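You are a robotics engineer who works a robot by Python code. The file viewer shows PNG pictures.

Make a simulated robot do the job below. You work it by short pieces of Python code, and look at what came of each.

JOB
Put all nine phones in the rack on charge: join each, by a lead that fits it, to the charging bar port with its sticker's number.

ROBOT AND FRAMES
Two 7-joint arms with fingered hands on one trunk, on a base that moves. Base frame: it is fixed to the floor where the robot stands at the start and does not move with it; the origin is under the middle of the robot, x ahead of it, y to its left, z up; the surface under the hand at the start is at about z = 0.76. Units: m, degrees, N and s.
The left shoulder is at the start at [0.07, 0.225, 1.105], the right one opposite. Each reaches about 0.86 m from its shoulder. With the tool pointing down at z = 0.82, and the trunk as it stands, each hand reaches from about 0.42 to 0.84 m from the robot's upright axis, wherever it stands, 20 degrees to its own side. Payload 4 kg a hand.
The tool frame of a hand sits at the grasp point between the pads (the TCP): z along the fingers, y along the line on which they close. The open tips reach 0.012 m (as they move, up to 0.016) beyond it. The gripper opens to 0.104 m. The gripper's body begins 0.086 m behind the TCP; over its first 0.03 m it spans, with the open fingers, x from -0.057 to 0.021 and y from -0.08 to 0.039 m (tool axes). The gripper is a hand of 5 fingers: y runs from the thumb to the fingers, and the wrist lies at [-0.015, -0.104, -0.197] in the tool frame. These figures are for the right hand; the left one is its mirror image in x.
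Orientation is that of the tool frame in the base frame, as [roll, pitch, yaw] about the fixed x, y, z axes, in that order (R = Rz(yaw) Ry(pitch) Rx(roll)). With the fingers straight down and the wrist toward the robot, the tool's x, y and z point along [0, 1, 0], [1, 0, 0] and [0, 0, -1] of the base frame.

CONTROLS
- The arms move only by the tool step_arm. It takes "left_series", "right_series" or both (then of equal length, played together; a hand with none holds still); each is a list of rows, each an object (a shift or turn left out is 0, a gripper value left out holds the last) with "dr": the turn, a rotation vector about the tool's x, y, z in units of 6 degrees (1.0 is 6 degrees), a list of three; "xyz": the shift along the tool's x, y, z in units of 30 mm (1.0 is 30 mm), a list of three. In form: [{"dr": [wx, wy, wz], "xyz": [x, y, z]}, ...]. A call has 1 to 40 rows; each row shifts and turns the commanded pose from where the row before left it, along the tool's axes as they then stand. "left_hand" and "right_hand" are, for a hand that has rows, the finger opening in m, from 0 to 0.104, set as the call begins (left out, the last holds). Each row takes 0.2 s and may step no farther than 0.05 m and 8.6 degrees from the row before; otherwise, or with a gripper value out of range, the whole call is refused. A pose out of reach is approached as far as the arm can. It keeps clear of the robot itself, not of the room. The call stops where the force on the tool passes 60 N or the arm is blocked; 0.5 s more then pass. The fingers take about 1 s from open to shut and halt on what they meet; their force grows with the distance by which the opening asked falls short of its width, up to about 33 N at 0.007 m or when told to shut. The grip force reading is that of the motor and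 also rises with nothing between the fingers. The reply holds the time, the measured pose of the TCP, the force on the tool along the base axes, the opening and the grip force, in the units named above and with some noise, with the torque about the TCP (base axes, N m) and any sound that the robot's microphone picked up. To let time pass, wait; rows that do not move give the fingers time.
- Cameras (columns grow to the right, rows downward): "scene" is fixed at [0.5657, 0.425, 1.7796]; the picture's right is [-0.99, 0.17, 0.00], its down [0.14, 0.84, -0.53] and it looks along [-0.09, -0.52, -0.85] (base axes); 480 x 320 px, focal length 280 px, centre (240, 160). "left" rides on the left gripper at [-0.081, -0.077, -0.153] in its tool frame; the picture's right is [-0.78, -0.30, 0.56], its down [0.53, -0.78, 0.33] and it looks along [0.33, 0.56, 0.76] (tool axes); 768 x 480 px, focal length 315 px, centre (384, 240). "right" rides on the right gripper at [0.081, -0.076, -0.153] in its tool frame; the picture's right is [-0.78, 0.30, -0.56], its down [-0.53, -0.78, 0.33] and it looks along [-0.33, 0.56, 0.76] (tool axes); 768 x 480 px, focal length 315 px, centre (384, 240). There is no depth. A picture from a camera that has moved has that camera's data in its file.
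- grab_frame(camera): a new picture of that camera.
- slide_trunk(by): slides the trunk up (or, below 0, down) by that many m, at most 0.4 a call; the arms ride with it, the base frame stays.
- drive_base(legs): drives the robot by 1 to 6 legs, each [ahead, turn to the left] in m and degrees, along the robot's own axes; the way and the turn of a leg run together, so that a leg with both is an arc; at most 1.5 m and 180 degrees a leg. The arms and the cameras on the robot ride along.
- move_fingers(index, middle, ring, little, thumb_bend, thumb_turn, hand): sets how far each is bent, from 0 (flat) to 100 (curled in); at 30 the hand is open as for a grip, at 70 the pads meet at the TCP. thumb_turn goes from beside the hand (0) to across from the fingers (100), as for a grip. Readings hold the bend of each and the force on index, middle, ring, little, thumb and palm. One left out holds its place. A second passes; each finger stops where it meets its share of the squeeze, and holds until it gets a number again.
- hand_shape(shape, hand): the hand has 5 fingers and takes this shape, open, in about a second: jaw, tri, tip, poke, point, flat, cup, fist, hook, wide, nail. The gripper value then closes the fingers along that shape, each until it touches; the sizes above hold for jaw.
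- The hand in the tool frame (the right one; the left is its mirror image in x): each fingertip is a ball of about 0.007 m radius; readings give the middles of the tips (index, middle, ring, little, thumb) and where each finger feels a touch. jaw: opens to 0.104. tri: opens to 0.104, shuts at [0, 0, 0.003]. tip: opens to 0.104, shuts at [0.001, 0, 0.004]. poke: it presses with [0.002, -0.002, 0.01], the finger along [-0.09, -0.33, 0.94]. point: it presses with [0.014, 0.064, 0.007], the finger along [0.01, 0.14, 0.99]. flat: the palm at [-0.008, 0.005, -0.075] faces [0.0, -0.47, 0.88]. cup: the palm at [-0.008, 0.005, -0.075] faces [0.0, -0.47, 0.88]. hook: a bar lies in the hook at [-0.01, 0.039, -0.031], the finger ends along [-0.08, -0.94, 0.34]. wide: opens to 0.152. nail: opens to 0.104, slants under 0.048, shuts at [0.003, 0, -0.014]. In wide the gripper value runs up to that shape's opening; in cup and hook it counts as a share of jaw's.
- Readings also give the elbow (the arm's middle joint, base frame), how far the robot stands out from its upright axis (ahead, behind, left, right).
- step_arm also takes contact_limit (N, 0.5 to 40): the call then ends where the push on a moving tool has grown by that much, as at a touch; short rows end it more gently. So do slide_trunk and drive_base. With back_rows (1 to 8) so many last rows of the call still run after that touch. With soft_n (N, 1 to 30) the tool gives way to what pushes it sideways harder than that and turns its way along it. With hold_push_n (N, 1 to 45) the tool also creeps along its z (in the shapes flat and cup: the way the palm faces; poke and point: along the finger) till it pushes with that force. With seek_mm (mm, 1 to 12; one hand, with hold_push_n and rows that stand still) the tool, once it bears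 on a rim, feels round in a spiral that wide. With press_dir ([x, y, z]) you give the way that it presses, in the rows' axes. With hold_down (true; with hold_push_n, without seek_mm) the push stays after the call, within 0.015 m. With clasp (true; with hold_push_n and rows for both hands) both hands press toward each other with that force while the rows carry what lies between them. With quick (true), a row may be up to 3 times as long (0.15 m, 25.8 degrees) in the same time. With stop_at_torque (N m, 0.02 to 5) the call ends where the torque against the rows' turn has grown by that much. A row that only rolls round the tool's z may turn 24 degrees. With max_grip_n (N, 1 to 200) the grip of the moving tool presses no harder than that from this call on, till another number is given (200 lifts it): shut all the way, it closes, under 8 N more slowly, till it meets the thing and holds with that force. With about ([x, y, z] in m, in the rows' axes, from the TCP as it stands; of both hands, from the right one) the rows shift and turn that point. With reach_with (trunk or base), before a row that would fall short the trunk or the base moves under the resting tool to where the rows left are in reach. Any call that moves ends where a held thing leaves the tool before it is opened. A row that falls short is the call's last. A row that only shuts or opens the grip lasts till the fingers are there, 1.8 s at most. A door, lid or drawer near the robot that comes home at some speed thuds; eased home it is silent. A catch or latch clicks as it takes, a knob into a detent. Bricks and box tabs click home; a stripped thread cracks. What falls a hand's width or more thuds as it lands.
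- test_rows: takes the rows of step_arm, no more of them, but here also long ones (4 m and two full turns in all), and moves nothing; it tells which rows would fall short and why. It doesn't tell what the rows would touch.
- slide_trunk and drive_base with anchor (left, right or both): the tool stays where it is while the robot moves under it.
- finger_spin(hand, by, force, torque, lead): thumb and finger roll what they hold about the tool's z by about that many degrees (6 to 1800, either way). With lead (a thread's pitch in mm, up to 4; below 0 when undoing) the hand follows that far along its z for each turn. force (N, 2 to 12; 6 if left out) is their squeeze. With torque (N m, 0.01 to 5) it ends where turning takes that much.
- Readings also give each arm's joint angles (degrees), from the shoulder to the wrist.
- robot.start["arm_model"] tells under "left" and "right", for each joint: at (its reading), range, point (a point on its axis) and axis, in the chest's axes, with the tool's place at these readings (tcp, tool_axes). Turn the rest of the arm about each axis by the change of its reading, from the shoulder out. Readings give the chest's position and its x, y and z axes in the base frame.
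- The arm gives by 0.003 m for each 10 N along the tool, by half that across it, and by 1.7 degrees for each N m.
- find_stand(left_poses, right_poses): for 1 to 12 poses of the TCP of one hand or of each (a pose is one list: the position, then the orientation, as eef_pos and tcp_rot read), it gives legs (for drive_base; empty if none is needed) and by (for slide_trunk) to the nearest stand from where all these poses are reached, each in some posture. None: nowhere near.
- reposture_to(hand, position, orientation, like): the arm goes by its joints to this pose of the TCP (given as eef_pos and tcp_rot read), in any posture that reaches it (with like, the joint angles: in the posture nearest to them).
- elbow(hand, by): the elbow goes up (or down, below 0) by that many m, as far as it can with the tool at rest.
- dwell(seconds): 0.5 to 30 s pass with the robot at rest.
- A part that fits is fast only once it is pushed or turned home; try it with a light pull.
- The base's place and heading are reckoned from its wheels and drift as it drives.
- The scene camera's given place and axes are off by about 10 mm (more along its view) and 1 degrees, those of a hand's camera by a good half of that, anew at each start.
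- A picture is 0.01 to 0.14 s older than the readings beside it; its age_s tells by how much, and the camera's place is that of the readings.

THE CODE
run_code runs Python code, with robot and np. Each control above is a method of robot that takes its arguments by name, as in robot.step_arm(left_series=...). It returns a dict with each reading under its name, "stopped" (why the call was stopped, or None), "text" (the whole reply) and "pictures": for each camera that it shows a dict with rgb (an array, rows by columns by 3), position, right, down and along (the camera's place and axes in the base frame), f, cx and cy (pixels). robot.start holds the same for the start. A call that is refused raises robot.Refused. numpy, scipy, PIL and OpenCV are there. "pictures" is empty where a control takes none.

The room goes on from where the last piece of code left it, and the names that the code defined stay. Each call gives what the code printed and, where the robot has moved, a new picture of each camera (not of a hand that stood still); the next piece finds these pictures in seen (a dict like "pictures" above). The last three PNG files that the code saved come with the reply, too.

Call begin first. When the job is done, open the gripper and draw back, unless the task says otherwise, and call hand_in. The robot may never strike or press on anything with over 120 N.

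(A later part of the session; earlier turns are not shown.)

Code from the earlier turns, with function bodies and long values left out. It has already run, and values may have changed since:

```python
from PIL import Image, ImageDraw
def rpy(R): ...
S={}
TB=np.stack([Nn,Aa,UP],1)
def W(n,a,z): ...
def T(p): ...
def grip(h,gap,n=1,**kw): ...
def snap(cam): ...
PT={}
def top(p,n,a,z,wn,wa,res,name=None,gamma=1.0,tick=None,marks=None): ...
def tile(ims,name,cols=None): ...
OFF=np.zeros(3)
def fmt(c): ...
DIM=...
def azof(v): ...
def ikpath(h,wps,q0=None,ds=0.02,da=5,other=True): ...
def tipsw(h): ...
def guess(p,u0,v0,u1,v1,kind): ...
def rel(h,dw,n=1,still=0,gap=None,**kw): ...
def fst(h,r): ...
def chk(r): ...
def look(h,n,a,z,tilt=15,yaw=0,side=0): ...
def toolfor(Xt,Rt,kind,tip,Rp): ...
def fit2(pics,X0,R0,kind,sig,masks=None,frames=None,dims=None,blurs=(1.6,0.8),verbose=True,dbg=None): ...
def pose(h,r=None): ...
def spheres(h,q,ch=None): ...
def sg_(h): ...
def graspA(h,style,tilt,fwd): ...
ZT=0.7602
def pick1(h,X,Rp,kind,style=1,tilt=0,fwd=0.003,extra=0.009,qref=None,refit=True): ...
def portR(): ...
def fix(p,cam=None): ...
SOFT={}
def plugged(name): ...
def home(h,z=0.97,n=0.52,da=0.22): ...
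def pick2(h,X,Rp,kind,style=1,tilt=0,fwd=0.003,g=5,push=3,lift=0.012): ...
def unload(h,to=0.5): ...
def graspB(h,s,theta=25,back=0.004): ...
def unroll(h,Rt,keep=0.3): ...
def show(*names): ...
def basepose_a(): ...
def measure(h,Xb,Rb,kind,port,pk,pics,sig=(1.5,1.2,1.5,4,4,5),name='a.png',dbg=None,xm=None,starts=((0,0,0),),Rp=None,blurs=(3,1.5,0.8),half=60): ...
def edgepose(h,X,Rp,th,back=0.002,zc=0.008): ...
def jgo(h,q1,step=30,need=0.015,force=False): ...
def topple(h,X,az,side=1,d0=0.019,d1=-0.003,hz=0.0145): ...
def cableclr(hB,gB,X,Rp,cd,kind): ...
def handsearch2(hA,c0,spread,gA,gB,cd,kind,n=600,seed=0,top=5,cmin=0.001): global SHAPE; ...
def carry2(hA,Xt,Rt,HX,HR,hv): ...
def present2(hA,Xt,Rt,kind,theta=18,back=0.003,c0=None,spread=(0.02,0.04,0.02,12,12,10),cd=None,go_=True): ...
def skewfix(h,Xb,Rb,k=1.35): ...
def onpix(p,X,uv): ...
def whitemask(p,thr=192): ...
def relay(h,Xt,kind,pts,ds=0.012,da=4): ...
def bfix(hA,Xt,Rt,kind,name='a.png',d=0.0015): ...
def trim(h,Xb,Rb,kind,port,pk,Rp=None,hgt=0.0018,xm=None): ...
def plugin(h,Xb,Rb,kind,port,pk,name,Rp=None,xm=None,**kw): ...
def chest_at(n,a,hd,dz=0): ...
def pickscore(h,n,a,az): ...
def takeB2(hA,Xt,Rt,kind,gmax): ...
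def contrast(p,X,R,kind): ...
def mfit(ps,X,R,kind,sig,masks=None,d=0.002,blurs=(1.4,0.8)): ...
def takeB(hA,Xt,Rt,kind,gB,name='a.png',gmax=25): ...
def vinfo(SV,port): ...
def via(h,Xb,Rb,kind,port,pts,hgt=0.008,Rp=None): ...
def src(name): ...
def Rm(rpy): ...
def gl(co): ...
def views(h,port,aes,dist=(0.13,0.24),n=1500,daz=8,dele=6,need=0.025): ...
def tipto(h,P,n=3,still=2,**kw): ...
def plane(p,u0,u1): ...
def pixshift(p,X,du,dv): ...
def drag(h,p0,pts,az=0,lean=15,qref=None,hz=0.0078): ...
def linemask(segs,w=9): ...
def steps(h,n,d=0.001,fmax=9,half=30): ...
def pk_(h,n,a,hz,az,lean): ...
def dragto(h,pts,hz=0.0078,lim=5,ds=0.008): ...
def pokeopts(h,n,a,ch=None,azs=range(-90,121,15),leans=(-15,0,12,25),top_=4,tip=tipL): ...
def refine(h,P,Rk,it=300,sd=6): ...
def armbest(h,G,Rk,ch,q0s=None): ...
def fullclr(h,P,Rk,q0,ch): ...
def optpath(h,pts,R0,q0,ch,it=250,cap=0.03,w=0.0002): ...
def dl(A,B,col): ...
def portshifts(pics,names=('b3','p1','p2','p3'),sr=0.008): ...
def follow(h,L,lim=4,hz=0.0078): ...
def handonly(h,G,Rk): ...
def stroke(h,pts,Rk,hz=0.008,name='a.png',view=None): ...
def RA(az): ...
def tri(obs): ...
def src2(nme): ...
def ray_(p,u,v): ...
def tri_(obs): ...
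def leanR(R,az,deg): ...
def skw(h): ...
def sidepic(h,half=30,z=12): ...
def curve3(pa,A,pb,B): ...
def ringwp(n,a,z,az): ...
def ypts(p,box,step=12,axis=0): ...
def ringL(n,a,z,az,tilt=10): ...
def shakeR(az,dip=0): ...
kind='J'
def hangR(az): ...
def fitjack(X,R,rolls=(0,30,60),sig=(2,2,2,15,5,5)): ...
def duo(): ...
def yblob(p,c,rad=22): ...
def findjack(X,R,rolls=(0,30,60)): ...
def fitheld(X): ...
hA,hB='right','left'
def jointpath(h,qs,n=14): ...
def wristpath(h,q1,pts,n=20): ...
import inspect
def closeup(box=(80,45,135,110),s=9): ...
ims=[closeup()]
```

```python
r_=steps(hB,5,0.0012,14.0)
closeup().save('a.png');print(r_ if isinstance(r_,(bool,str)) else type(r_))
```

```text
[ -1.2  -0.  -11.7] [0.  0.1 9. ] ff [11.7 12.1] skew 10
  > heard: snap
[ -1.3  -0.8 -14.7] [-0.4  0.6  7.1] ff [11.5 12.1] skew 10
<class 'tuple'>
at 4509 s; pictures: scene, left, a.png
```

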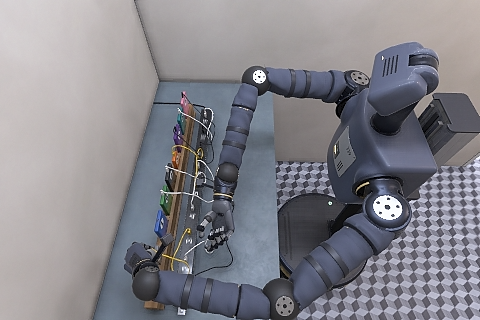

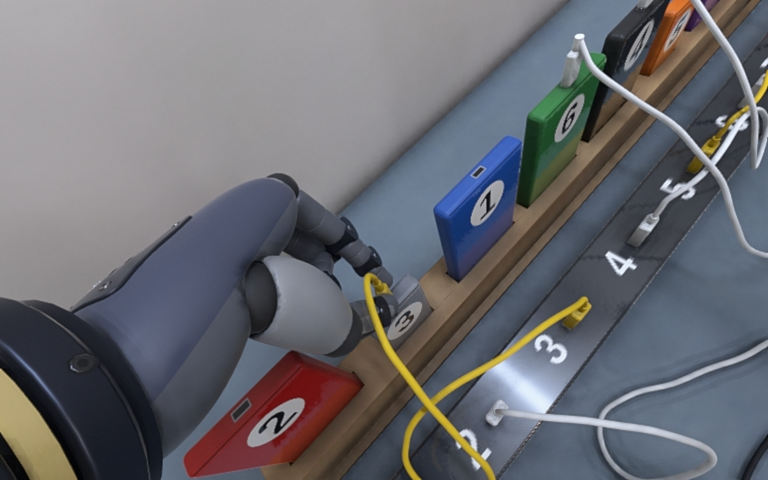

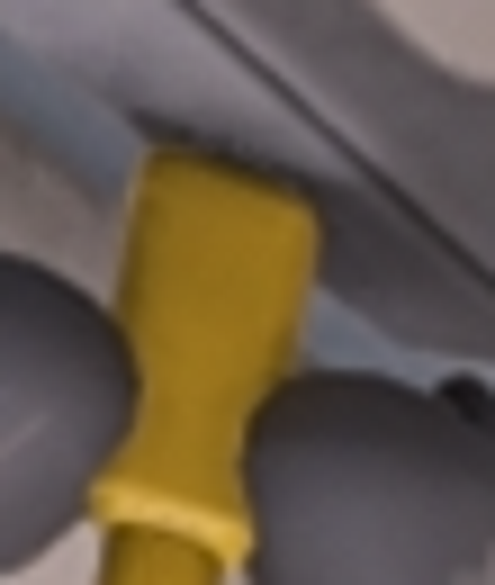

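```python
r=rel(hB,[0,0,-0.0008],1,3);print(T(r[hB+'_mean force']).round(1))
f=unload(hB);print(f)
r=grip(hB,DIM[kind][2]+0.015,5,max_grip_n=200);fst(hB,S)
p_,R_=pose(hB);print(T(p_),[T(R_[:,i]).round(2) for i in range(3)],sg_(hB))
print('retreat',T(-R_[:,2]*0.03-R_[:,0]*sg_(hB)*0.012))
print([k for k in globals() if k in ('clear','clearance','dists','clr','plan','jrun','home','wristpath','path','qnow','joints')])
```

```text
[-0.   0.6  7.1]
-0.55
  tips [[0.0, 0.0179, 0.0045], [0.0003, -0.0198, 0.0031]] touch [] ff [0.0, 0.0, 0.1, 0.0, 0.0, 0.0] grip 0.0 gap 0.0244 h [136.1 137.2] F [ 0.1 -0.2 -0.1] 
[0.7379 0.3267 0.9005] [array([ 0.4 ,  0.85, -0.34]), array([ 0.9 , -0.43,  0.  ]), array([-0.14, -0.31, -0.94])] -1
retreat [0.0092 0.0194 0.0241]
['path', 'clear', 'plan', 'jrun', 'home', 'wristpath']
at 4515 s; pictures: scene, left
```

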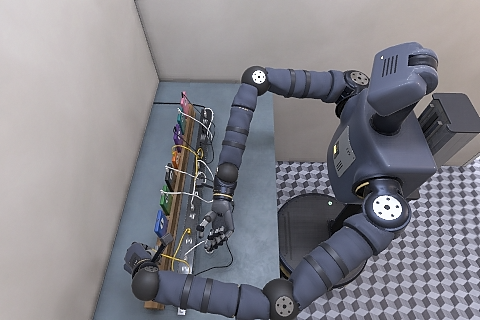

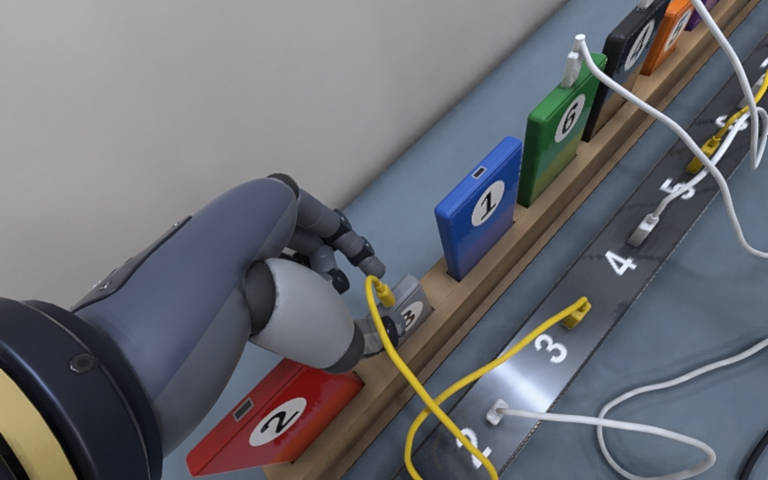

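```python
chk(rel(hB,W(0.006,0.015,0.026),6,0,contact_limit=3));chk(rel(hB,W(0.0,0.022,0.05),6,1,contact_limit=3))
plugged('p3');fst(hB,S)
closeup((50,20,170,160),6).save('a.png')
for nm in ['home','look','top','guess','pickscore','pick','pick1','pick2']: print(src2(nm))
```

```text
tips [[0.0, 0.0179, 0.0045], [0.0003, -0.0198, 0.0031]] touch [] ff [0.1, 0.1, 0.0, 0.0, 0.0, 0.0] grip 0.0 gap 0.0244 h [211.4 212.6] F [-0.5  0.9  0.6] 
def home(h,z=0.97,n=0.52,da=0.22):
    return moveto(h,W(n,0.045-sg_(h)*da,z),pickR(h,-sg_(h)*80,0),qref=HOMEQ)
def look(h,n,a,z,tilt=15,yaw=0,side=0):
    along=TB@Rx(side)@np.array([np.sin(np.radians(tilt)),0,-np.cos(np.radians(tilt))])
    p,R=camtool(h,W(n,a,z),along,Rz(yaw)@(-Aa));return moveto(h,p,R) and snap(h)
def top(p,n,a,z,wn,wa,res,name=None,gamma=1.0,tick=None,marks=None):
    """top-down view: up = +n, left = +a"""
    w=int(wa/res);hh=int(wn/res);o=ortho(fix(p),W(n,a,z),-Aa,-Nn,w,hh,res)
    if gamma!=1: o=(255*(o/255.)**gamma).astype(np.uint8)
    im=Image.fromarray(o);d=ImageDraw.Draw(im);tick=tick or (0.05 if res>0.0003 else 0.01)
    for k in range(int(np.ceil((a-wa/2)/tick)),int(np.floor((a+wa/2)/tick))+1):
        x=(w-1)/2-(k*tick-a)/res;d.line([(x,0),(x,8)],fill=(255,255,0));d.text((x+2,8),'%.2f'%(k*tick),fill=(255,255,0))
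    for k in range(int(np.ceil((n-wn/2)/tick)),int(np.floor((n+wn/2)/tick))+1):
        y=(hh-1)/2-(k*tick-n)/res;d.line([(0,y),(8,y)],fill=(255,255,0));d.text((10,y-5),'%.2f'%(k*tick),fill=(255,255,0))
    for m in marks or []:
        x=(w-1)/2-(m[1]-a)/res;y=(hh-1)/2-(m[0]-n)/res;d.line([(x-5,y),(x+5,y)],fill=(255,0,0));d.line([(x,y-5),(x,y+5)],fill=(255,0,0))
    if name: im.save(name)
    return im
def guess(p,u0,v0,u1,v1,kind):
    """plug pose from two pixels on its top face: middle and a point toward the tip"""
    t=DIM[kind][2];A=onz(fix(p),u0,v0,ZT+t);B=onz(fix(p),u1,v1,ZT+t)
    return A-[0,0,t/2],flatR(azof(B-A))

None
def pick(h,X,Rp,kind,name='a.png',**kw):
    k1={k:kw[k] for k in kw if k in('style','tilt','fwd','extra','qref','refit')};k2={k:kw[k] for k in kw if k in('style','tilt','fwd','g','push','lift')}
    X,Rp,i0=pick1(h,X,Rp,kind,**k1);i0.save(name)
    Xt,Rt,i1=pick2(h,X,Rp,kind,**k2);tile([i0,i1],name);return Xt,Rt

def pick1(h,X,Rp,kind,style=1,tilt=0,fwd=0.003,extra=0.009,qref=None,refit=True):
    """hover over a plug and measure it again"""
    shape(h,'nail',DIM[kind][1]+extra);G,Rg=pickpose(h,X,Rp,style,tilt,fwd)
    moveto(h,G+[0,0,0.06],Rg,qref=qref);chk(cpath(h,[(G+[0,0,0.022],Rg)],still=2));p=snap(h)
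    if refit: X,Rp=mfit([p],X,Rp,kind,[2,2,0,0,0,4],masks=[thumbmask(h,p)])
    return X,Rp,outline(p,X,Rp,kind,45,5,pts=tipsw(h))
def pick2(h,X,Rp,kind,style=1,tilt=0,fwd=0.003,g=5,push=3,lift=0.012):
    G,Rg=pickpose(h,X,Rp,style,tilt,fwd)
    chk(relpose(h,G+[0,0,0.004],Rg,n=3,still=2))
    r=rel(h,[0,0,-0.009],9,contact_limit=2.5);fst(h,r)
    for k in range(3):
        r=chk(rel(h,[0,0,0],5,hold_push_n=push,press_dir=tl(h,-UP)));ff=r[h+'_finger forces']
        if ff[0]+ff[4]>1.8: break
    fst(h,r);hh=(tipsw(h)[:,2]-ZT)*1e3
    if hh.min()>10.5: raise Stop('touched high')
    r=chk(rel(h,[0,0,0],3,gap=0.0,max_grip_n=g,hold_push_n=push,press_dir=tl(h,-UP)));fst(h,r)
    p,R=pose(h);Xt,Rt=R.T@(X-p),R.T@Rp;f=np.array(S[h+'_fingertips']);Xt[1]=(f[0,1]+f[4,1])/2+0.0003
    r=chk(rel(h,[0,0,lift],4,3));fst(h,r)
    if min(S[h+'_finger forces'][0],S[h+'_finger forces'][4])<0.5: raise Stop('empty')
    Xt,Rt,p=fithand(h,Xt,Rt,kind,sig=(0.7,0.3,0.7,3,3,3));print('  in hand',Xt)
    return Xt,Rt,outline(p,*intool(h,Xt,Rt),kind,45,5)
at 4519 s; pictures: scene, left, a.png
```

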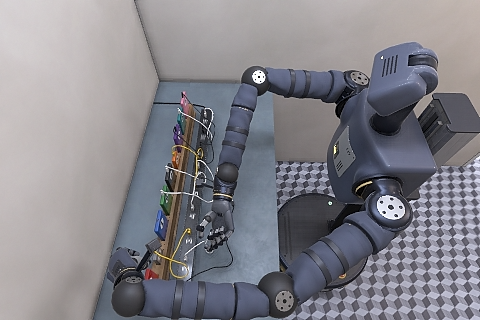

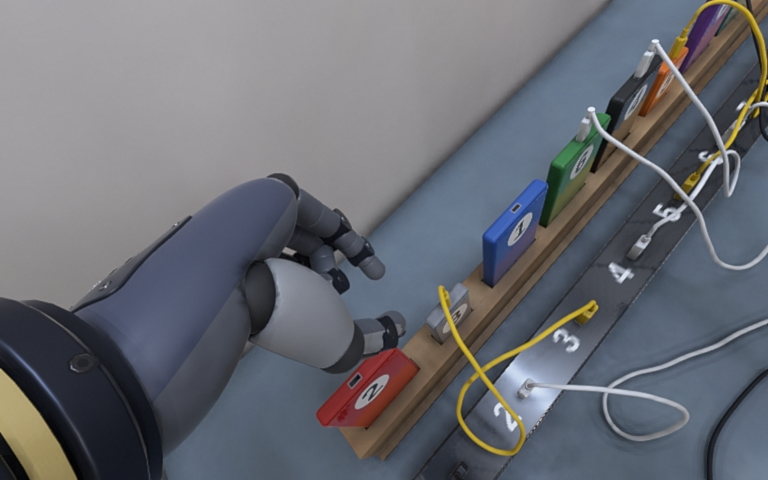

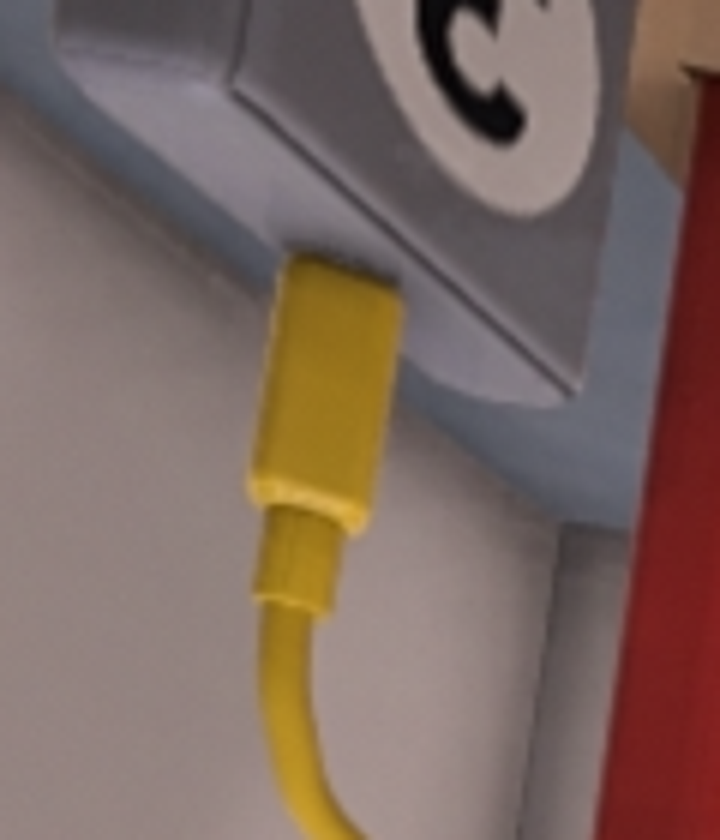

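```python
print(SOFT)
SOFT['y3']=((0.58,0.22,0.76),(0.75,0.38,0.95))
chk(rel(hB,W(-0.02,0,0.04),4,1,contact_limit=4))
p=look('right',0.53,0.13,1.06,tilt=5)
home('left',1.04,da=0.30)
p=snap('right');top(p,0.53,0.19,ZT+0.003,0.40,0.62,0.0005,'a.png',0.8)
```

```text
{'b6': ((0.57, np.float64(-0.07404050745858876), 0.76), (0.69, np.float64(-0.014040507458588751), 0.875)), 'b5': ((0.57, np.float64(0.01797457314820977), 0.76), (0.69, np.float64(0.07797457314820977), 0.875)), 'y': ((0.55, -0.12, 0.76), (0.68, 0.05, 0.86)), 'p5': ((0.66, np.float64(-0.08410243018503329), 0.8), (0.78, np.float64(-0.0041024301850332845), np.float64(0.9554474377158227))), 'b4': ((0.57, 0.11, 0.76), (0.69, 0.17, 0.875)), 'p4': ((0.66, np.float64(0.007801713790138817), 0.8), (0.78, np.float64(0.08780171379013882), np.float64(0.993399808947069))), 'w4': ((0.59, -0.03, 0.76), (0.7, 0.15, 0.87)), 'p6': ((0.66, np.float64(0.09978737389748502), 0.8), (0.78, np.float64(0.17978737389748503), np.float64(0.993474724731537))), 'w6': ((0.55, -0.06, 0.76), (0.74, 0.16, 0.9)), 'b1': ((0.57, np.float64(0.38589750616397267), 0.76), (0.69, np.float64(0.4458975061639726), 0.875)), 'b7': ((0.57, np.float64(-0.1659904245778782), 0.76), (0.69, np.float64(-0.10599042457787819), 0.875)), 'k7': ((0.56, -0.33, 0.76), (0.72, -0.05, 0.93)), 'b9': ((0.57, np.float64(-0.350181947941376), 0.76), (0.69, np.float64(-0.2901819479413761), 0.875)), 'w9': ((0.55, -0.36, 0.76), (0.72, -0.2, 0.92)), 'b8': ((0.57, np.float64(-0.2579113004690031), 0.76), (0.69, np.float64(-0.1979113004690031), 0.875)), 'p8': ((0.66, np.float64(-0.1761528965896548), 0.8), (0.78, np.float64(-0.09615289658965478), np.float64(0.9933536813391429))), 'p9': ((0.66, np.float64(-0.26803417874762714), 0.8), (0.78, np.float64(-0.18803417874762715), np.float64(0.9934338287450343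))), 'k8': ((0.6, -0.2, 0.8), (0.74, 0.0, 0.93)), 'p7': ((0.66, np.float64(-0.36023454485996076), 0.8), (0.78, np.float64(-0.2802345448599608), np.float64(0.9932120234715677))), 'b2': ((0.57, np.float64(0.2939078468576316), 0.76), (0.69, np.float64(0.35390784685763155), 0.875)), 'w2': ((0.56, 0.1, 0.76), (0.7, 0.33, 0.89)), 'b3': ((0.57, np.float64(0.20193586356302531), 0.76), (0.69, np.float64(0.26193586356302534), 0.875)), 'p3': ((0.66, np.float64(0.2838362281084631), 0.8), (0.78, np.float64(0.36383622810846306), np.float64(0.9554171677155805)))}
  > right hand out of reach, approached as far as the arm can: row 1
  posture differs [ 117.   -4. -135.   93. -110.   -0.   26.] [ 106.    6. -120.   93.  -95.   15.   -1.] 0.304
  > right hand out of reach, approached as far as the arm can: row 1
  posture differs [ 129.  -11. -147.  100. -156.   -3.   58.] [ 108.    9. -120.   99.  -95.   30.  -26.] 0.335
  (reposture)
at 4537 s; pictures: scene, right, left, a.png
```

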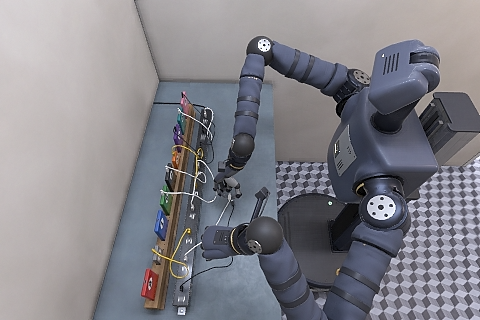

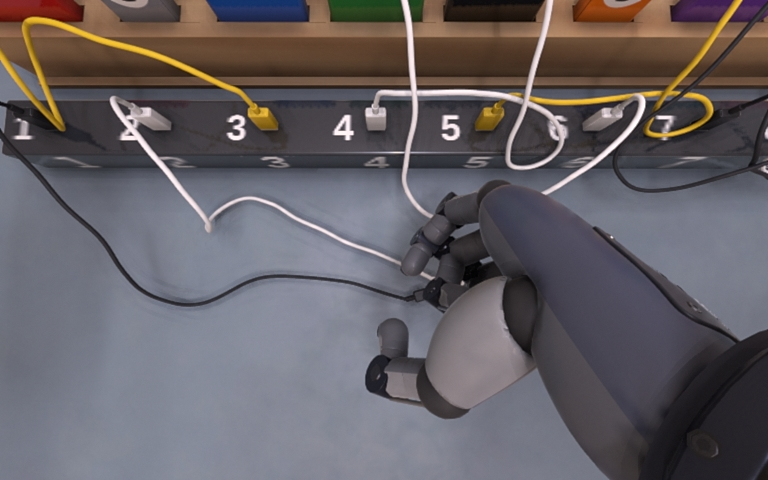

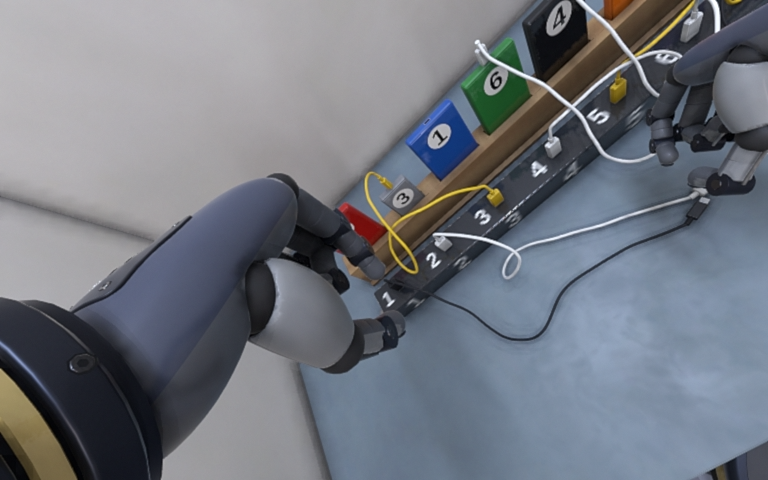

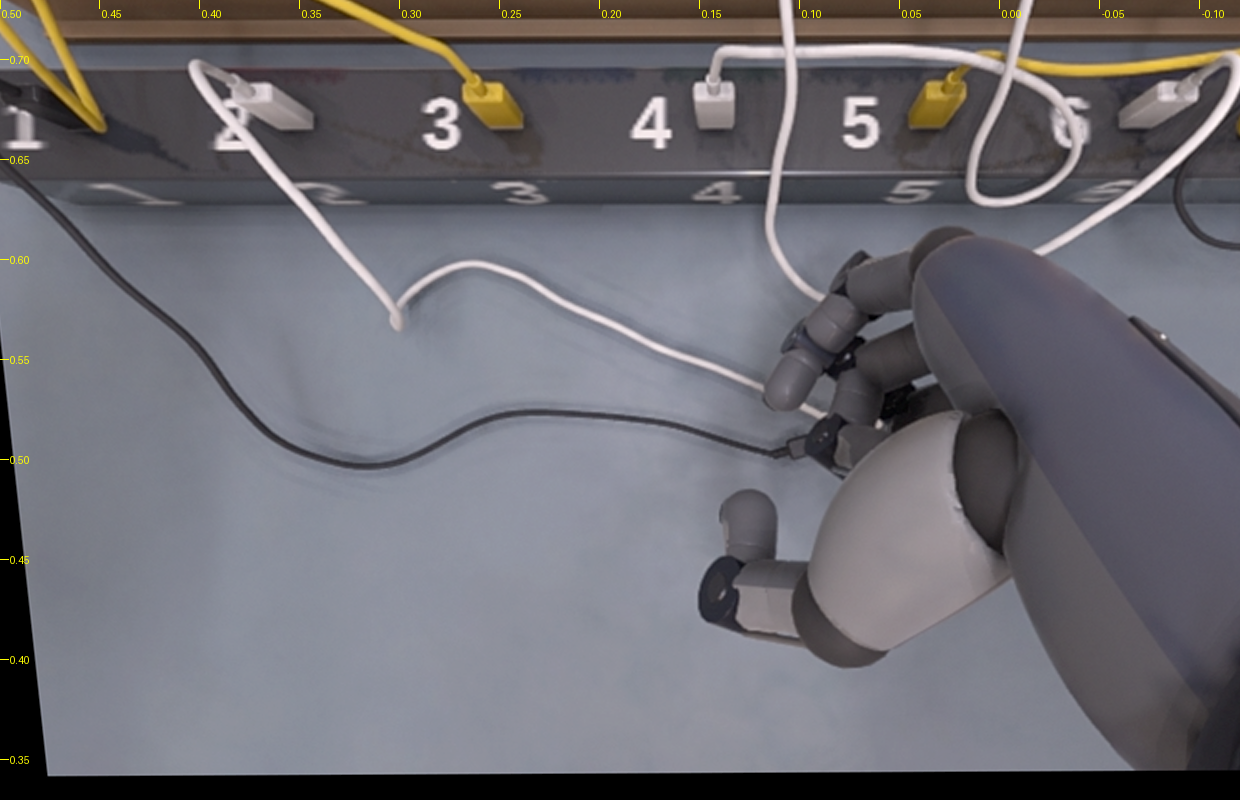

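```python
p=look('right',0.47,0.0,1.04,tilt=5)
top(p,0.51,0.09,ZT+0.005,0.14,0.20,0.00016,'a.png',0.8)
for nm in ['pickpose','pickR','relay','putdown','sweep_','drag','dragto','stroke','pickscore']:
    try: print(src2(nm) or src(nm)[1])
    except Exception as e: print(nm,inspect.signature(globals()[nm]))
print(DIM)
```

```text
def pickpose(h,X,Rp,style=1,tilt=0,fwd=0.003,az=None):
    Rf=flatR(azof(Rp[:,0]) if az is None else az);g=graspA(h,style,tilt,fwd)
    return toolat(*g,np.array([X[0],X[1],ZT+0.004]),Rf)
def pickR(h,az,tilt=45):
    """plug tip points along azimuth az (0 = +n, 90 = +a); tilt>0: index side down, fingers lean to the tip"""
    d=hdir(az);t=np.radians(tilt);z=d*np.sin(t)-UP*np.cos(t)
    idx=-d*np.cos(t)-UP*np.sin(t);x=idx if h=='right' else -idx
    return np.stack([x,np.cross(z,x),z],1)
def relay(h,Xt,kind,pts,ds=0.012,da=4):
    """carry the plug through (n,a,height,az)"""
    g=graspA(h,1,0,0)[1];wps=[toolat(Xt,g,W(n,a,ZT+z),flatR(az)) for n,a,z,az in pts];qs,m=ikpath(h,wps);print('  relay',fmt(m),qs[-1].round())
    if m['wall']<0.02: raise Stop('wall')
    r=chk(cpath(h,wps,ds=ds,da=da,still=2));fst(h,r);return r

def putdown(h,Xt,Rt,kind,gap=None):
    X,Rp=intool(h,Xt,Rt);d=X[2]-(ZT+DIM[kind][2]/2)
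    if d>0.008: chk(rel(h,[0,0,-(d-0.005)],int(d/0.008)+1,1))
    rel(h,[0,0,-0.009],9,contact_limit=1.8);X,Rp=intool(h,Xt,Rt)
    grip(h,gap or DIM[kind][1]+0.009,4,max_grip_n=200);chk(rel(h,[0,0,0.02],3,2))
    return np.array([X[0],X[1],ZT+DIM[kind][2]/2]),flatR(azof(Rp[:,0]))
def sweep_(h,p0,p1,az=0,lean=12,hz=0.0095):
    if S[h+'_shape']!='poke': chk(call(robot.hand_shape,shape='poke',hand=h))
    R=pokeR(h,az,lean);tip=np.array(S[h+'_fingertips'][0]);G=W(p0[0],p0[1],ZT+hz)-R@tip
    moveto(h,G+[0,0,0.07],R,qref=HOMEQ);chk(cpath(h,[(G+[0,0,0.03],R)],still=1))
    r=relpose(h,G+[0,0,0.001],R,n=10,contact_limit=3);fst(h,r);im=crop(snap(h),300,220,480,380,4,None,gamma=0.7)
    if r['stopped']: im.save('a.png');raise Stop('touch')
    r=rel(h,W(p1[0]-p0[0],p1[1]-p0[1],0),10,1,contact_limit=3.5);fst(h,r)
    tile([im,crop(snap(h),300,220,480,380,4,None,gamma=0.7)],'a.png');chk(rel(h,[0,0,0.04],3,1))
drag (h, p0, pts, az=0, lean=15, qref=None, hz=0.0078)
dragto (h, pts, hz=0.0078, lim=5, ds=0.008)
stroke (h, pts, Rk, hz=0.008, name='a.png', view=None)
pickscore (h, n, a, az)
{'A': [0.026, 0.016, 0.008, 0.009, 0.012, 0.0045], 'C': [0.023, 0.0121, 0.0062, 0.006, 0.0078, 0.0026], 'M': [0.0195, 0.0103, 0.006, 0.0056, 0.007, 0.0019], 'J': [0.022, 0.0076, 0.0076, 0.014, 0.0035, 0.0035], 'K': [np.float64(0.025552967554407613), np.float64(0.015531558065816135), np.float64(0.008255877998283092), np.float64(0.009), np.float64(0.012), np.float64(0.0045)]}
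at 4539 s; pictures: scene, right, a.png
```

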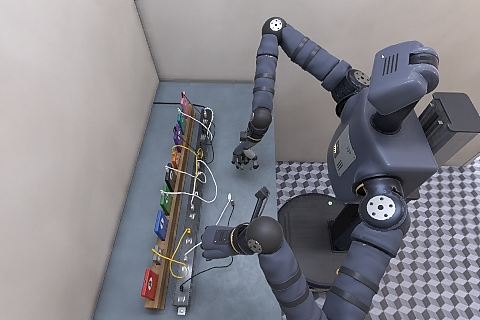

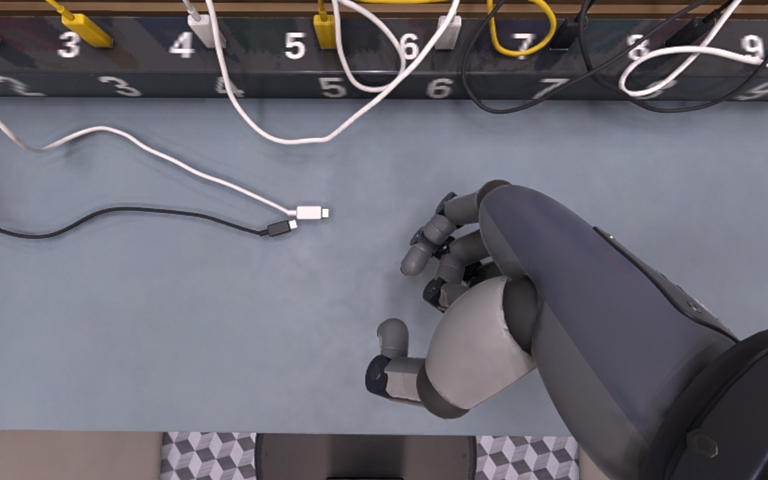

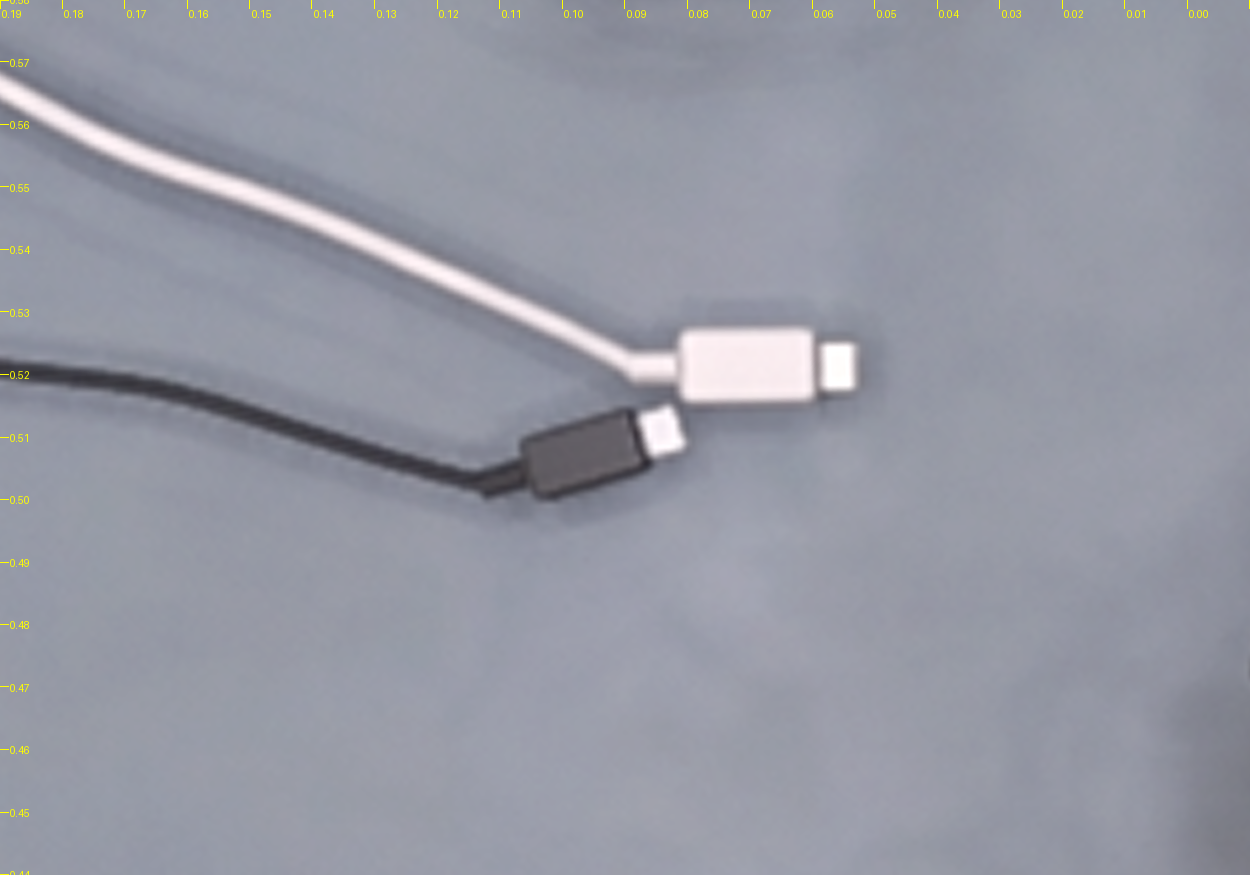

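```python
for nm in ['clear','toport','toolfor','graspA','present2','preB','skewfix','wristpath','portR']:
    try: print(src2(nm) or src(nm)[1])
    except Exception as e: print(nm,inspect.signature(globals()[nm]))
for h in ('right','left'):
    for n,a,az in ((0.507,0.097,-73),(0.521,0.07,-90)):
        print(h,n,a,az,pickscore(h,n,a,az))
```

```text
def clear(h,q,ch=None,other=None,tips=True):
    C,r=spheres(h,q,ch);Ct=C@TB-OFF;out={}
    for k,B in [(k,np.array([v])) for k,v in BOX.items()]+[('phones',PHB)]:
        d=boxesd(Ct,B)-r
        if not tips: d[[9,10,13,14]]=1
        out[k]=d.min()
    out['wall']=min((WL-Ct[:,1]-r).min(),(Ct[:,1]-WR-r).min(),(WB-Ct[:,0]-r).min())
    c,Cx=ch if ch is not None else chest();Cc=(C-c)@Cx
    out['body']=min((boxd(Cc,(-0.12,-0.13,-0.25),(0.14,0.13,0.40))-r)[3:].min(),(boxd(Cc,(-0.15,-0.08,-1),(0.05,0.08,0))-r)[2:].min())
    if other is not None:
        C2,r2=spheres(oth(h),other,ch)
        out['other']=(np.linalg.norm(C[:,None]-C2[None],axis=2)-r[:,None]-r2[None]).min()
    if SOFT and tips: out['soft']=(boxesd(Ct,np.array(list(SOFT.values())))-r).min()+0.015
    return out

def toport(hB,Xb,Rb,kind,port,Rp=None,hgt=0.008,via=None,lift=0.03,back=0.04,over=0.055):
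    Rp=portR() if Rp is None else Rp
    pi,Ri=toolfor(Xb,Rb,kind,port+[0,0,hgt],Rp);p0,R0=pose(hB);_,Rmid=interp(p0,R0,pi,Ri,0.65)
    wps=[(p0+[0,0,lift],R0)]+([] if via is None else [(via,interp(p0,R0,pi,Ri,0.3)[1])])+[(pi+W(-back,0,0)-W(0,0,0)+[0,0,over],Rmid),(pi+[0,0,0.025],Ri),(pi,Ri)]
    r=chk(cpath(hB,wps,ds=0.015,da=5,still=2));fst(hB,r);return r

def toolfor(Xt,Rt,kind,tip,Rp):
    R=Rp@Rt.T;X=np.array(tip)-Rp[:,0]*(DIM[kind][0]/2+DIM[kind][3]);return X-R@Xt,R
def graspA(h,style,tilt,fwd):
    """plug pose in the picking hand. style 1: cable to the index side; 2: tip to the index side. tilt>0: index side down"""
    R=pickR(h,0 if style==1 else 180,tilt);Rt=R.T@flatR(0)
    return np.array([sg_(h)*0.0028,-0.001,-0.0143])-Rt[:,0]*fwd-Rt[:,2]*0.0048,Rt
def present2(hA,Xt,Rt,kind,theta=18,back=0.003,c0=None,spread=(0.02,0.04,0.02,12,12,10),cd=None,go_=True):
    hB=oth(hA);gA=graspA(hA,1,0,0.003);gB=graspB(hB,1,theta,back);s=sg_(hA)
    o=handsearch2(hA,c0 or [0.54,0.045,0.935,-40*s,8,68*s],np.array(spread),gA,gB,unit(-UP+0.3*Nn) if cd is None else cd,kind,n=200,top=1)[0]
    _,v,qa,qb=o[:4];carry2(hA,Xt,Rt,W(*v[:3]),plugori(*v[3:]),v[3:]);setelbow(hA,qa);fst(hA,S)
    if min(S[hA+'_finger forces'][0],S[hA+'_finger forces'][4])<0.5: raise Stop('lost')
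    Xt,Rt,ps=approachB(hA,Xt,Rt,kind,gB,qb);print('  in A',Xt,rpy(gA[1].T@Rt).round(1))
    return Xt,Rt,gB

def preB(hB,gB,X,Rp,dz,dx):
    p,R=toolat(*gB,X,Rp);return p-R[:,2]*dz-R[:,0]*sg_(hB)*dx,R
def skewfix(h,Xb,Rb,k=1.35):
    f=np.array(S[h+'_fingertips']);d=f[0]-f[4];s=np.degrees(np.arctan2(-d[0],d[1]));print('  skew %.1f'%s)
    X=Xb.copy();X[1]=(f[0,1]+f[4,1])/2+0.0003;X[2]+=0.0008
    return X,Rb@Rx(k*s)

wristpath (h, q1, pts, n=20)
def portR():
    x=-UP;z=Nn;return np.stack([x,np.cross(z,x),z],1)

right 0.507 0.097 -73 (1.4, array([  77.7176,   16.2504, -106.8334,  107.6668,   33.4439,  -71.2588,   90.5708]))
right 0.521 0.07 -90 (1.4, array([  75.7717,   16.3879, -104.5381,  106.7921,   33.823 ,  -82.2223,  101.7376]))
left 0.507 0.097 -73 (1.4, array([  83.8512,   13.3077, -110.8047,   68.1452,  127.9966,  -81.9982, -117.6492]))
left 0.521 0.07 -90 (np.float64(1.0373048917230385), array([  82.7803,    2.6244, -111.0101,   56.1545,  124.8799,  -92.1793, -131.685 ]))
at 4539 s; pictures: none, as the robot has not moved
```

```python
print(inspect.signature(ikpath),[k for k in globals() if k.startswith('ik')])
gB_=graspB('left',1,16,0.003)
for nm,kd in (('p1','M'),('p2','C')):
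    po=PT[nm][0];pi,Ri=toolfor(gB_[0],gB_[1],kd,po+[0,0,-0.006],portR())
    qs,m=ikpath('left',[(pi+W(-0.07,0,0.07)-W(0,0,0),Ri),(pi,Ri)]);print(nm,fmt(m),qs[-1].round())
    C,r=spheres('left',qs[-1]);Ct=C@TB-OFF
    for c,rr in zip(Ct,r): print('   ',c.round(3),round(rr,3),'low %.3f'%(c[2]-rr))
```

```text
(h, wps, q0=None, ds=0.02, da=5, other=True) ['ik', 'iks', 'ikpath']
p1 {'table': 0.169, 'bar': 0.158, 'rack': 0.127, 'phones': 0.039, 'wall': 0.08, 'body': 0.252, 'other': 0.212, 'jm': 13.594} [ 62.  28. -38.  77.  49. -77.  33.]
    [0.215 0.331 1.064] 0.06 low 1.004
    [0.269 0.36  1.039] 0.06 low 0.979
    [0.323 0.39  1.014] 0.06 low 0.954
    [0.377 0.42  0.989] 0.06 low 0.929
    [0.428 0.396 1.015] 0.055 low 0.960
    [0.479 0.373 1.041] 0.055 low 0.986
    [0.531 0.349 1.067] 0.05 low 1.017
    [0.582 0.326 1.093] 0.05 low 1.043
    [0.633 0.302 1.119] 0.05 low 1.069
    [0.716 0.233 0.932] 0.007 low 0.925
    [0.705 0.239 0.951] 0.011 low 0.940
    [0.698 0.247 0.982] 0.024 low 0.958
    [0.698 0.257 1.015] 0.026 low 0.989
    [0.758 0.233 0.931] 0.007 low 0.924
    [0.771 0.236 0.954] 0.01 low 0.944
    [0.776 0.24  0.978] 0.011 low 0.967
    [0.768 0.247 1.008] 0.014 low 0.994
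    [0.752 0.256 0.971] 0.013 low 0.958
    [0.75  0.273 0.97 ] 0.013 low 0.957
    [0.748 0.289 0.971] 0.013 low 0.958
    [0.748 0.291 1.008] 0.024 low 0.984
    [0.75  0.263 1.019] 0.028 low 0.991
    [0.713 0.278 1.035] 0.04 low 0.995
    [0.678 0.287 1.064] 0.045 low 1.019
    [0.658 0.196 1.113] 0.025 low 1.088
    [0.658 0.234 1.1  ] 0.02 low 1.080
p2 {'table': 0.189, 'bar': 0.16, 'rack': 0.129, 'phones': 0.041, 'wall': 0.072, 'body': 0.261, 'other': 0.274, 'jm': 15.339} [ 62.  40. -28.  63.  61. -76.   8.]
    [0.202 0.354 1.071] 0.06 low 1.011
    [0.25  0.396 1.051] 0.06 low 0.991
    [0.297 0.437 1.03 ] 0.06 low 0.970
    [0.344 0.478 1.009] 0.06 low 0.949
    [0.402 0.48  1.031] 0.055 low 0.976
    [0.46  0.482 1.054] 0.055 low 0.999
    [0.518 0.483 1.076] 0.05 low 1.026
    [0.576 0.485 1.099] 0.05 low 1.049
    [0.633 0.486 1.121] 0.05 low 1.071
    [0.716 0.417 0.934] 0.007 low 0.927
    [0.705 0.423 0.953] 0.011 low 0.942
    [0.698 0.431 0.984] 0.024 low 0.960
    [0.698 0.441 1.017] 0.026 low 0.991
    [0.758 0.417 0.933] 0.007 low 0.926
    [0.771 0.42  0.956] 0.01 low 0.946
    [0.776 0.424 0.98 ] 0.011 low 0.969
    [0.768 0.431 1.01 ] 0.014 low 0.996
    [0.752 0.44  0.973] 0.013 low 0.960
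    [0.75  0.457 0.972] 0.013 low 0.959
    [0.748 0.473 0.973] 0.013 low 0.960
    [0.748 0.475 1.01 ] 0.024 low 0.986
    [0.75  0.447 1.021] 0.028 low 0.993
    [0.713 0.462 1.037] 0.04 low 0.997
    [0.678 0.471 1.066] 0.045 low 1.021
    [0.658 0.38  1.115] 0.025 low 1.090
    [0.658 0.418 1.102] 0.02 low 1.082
at 4539 s; pictures: none, as the robot has not moved
```

```python
hA,hB='right','left';kind='C';port,pk=PT['p2']
X,R=guess(p,309,212.5,326,213,kind);X,R=fit2([fix(p)],X,R,kind,(3,3,0,0,0,8));print(T(X),azof(R[:,0]))
Xw_,Rw_=X.copy(),R.copy()
Xk,Rk_=guess(p,279,228.5,293,224.5,'M');Xk,Rk_=fit2([fix(p)],Xk,Rk_,'M',(3,3,0,0,0,8));print(T(Xk),azof(Rk_[:,0]))
sc,q=pickscore(hA,*T(X)[:2],azof(R[:,0]));print(sc,q)
X,R,i0=pick1(hA,X,R,kind,fwd=0.002,qref=q);i0.save('a.png');print(T(X),azof(R[:,0]),T(tipsw(hA)[0]),T(tipsw(hA)[-1]))
```

```text
fit2 C x -1.2(0.1) y -0.1(0.0) Y 2.5(0.2) rms 9.2 
[0.521  0.0709 0.7633] -88.67325600454551
fit2 M x -0.8(0.0) y 1.0(0.0) Y 1.0(0.3) rms 6.4 
[0.5074 0.0966 0.7632] -72.36172106335175
1.4 [  75.9561   16.601  -104.7211  106.893    33.7317  -81.2262  100.7508]
  mfit [5.1, 5.0, 6.1, 5.0, 5.3] [2.  1.8] contrast 0.91
[0.5228 0.069  0.7633] -88.62941944769851 [0.5392 0.0703 0.7907] [0.5043 0.0685 0.7919]
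at 4557 s; pictures: scene, right, a.png
```

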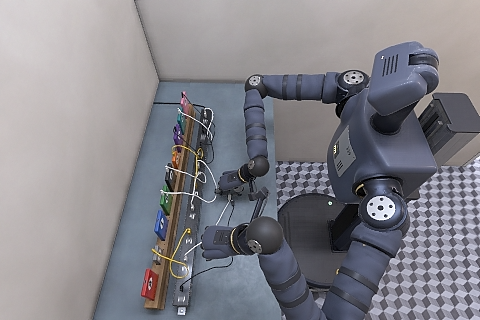

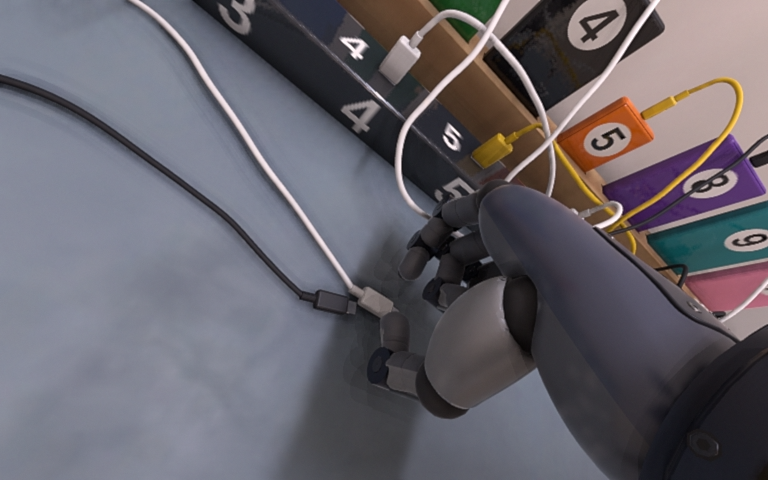

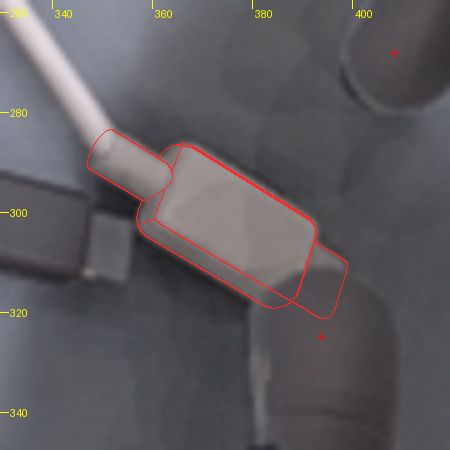

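```python
Xt,Rt,i1=pick2(hA,X,R,kind,fwd=0.002);i1.save('a.png');print(rpy(graspA(hA,1,0,0.002)[1].T@Rt).round(1))
```

```text
tips [[0.0027, 0.017, -0.0147], [0.0021, -0.0186, -0.0147]] touch [[0.0061, 0.0129, -0.0077]] ff [1.4, 0.0, 0.0, 0.0, 0.0, 0.0] grip 0.0 gap 0.0208 h [7.7 7.6] F [-0.5  1.2  1.4] stopped in row 9 (right hand): the force on the tool changed by as much as was asked; the commanded pose now lies on the row's line, as far along as the tool got
  tips [[0.0041, 0.0186, -0.0139], [0.0021, -0.0186, -0.0147]] touch [[0.006, 0.0127, -0.007]] ff [2.8, 0.0, 0.0, 0.0, 0.0, 0.0] grip 0.1 gap 0.0213 h [6.9 7.5] F [-1.   0.   2.5] 
  tips [[0.0038, 0.0099, -0.0145], [0.0032, -0.0126, -0.0151]] touch [[0.0032, 0.0086, -0.0085], [0.0029, -0.0066, -0.0148]] ff [6.0, 0.0, 0.1, 0.0, 4.0, 0.0] grip 5.3 gap 0.0086 h [7.3 7.9] F [ 1.2 -0.3  3.1] 
  tips [[0.0032, 0.0105, -0.0137], [0.0032, -0.0126, -0.0151]] touch [[0.0026, 0.0042, -0.0111], [0.0037, -0.0064, -0.0127]] ff [3.4, 0.0, 0.0, 0.0, 3.5, 0.1] grip 5.0 gap 0.0077 h [17.7 19. ] F [ 0.   0.5 -0. ] 
fit2 C x -1.0(0.2) y -0.1(0.2) z -0.2(0.3) R 4.1(1.4) P -3.1(0.7) Y -0.0(0.4) rms 7.4 
  in hand [ 0.0063 -0.0012 -0.0101]
[ 3.9 -3.   0.2]
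at 4565 s; pictures: scene, right, a.png
```

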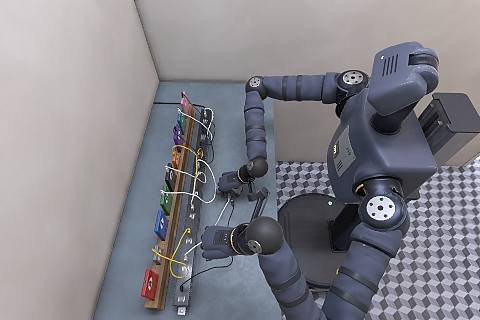

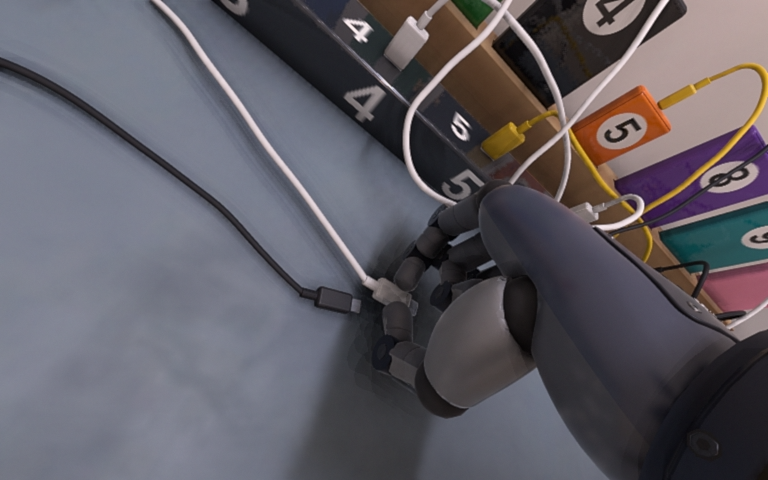

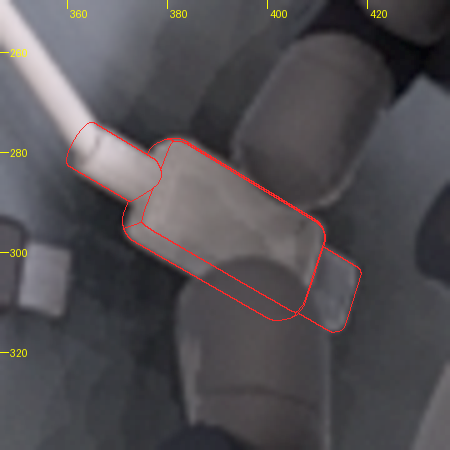

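```python
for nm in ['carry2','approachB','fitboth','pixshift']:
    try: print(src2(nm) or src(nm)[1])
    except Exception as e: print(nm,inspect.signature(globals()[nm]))
chk(rel(hA,W(-0.012,0.005,0.03),4,1));fst(hA,S)
Xt,Rt,gB=present2(hA,Xt,Rt,kind,theta=16,c0=[0.52,0.11,0.93,-42,8,62])
```

```text
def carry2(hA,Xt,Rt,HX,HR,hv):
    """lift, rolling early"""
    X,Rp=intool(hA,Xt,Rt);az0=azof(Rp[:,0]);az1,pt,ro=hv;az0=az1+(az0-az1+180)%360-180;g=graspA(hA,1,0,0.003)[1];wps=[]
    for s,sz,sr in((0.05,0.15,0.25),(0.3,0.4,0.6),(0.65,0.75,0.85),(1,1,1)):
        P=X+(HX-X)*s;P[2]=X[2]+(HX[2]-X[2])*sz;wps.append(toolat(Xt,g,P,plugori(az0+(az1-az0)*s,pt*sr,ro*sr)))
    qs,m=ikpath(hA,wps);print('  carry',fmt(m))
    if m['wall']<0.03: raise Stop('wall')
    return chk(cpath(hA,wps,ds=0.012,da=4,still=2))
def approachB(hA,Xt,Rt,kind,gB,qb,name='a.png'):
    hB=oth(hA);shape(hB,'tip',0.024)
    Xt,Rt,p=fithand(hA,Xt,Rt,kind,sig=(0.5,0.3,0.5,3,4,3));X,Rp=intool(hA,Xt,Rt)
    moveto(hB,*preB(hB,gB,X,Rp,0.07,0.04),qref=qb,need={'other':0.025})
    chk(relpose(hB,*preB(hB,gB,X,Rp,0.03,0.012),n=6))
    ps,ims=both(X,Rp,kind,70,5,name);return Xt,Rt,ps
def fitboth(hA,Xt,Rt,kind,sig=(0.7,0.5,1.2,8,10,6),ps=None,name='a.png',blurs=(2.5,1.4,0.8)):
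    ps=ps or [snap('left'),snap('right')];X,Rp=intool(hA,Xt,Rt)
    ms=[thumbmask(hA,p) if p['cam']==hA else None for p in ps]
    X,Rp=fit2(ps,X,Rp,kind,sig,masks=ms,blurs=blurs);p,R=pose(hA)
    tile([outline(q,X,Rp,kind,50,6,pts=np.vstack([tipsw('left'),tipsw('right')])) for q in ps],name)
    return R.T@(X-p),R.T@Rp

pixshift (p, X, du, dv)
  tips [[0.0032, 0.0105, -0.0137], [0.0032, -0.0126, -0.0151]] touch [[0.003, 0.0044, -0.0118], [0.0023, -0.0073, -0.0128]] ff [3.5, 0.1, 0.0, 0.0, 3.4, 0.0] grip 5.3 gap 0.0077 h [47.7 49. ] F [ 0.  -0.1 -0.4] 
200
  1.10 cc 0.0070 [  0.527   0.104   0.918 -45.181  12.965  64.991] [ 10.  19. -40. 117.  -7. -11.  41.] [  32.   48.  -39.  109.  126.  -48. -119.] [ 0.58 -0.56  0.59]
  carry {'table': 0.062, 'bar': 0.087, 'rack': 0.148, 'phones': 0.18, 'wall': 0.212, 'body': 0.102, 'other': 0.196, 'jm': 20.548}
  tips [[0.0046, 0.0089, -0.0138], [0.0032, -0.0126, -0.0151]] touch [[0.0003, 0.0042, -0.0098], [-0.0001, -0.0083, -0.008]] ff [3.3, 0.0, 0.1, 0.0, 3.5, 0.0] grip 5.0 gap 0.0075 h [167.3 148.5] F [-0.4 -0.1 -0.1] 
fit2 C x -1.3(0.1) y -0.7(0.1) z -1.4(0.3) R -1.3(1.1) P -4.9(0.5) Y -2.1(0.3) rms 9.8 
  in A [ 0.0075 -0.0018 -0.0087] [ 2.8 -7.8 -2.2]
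at 4587 s; pictures: scene, right, left, a.png
```

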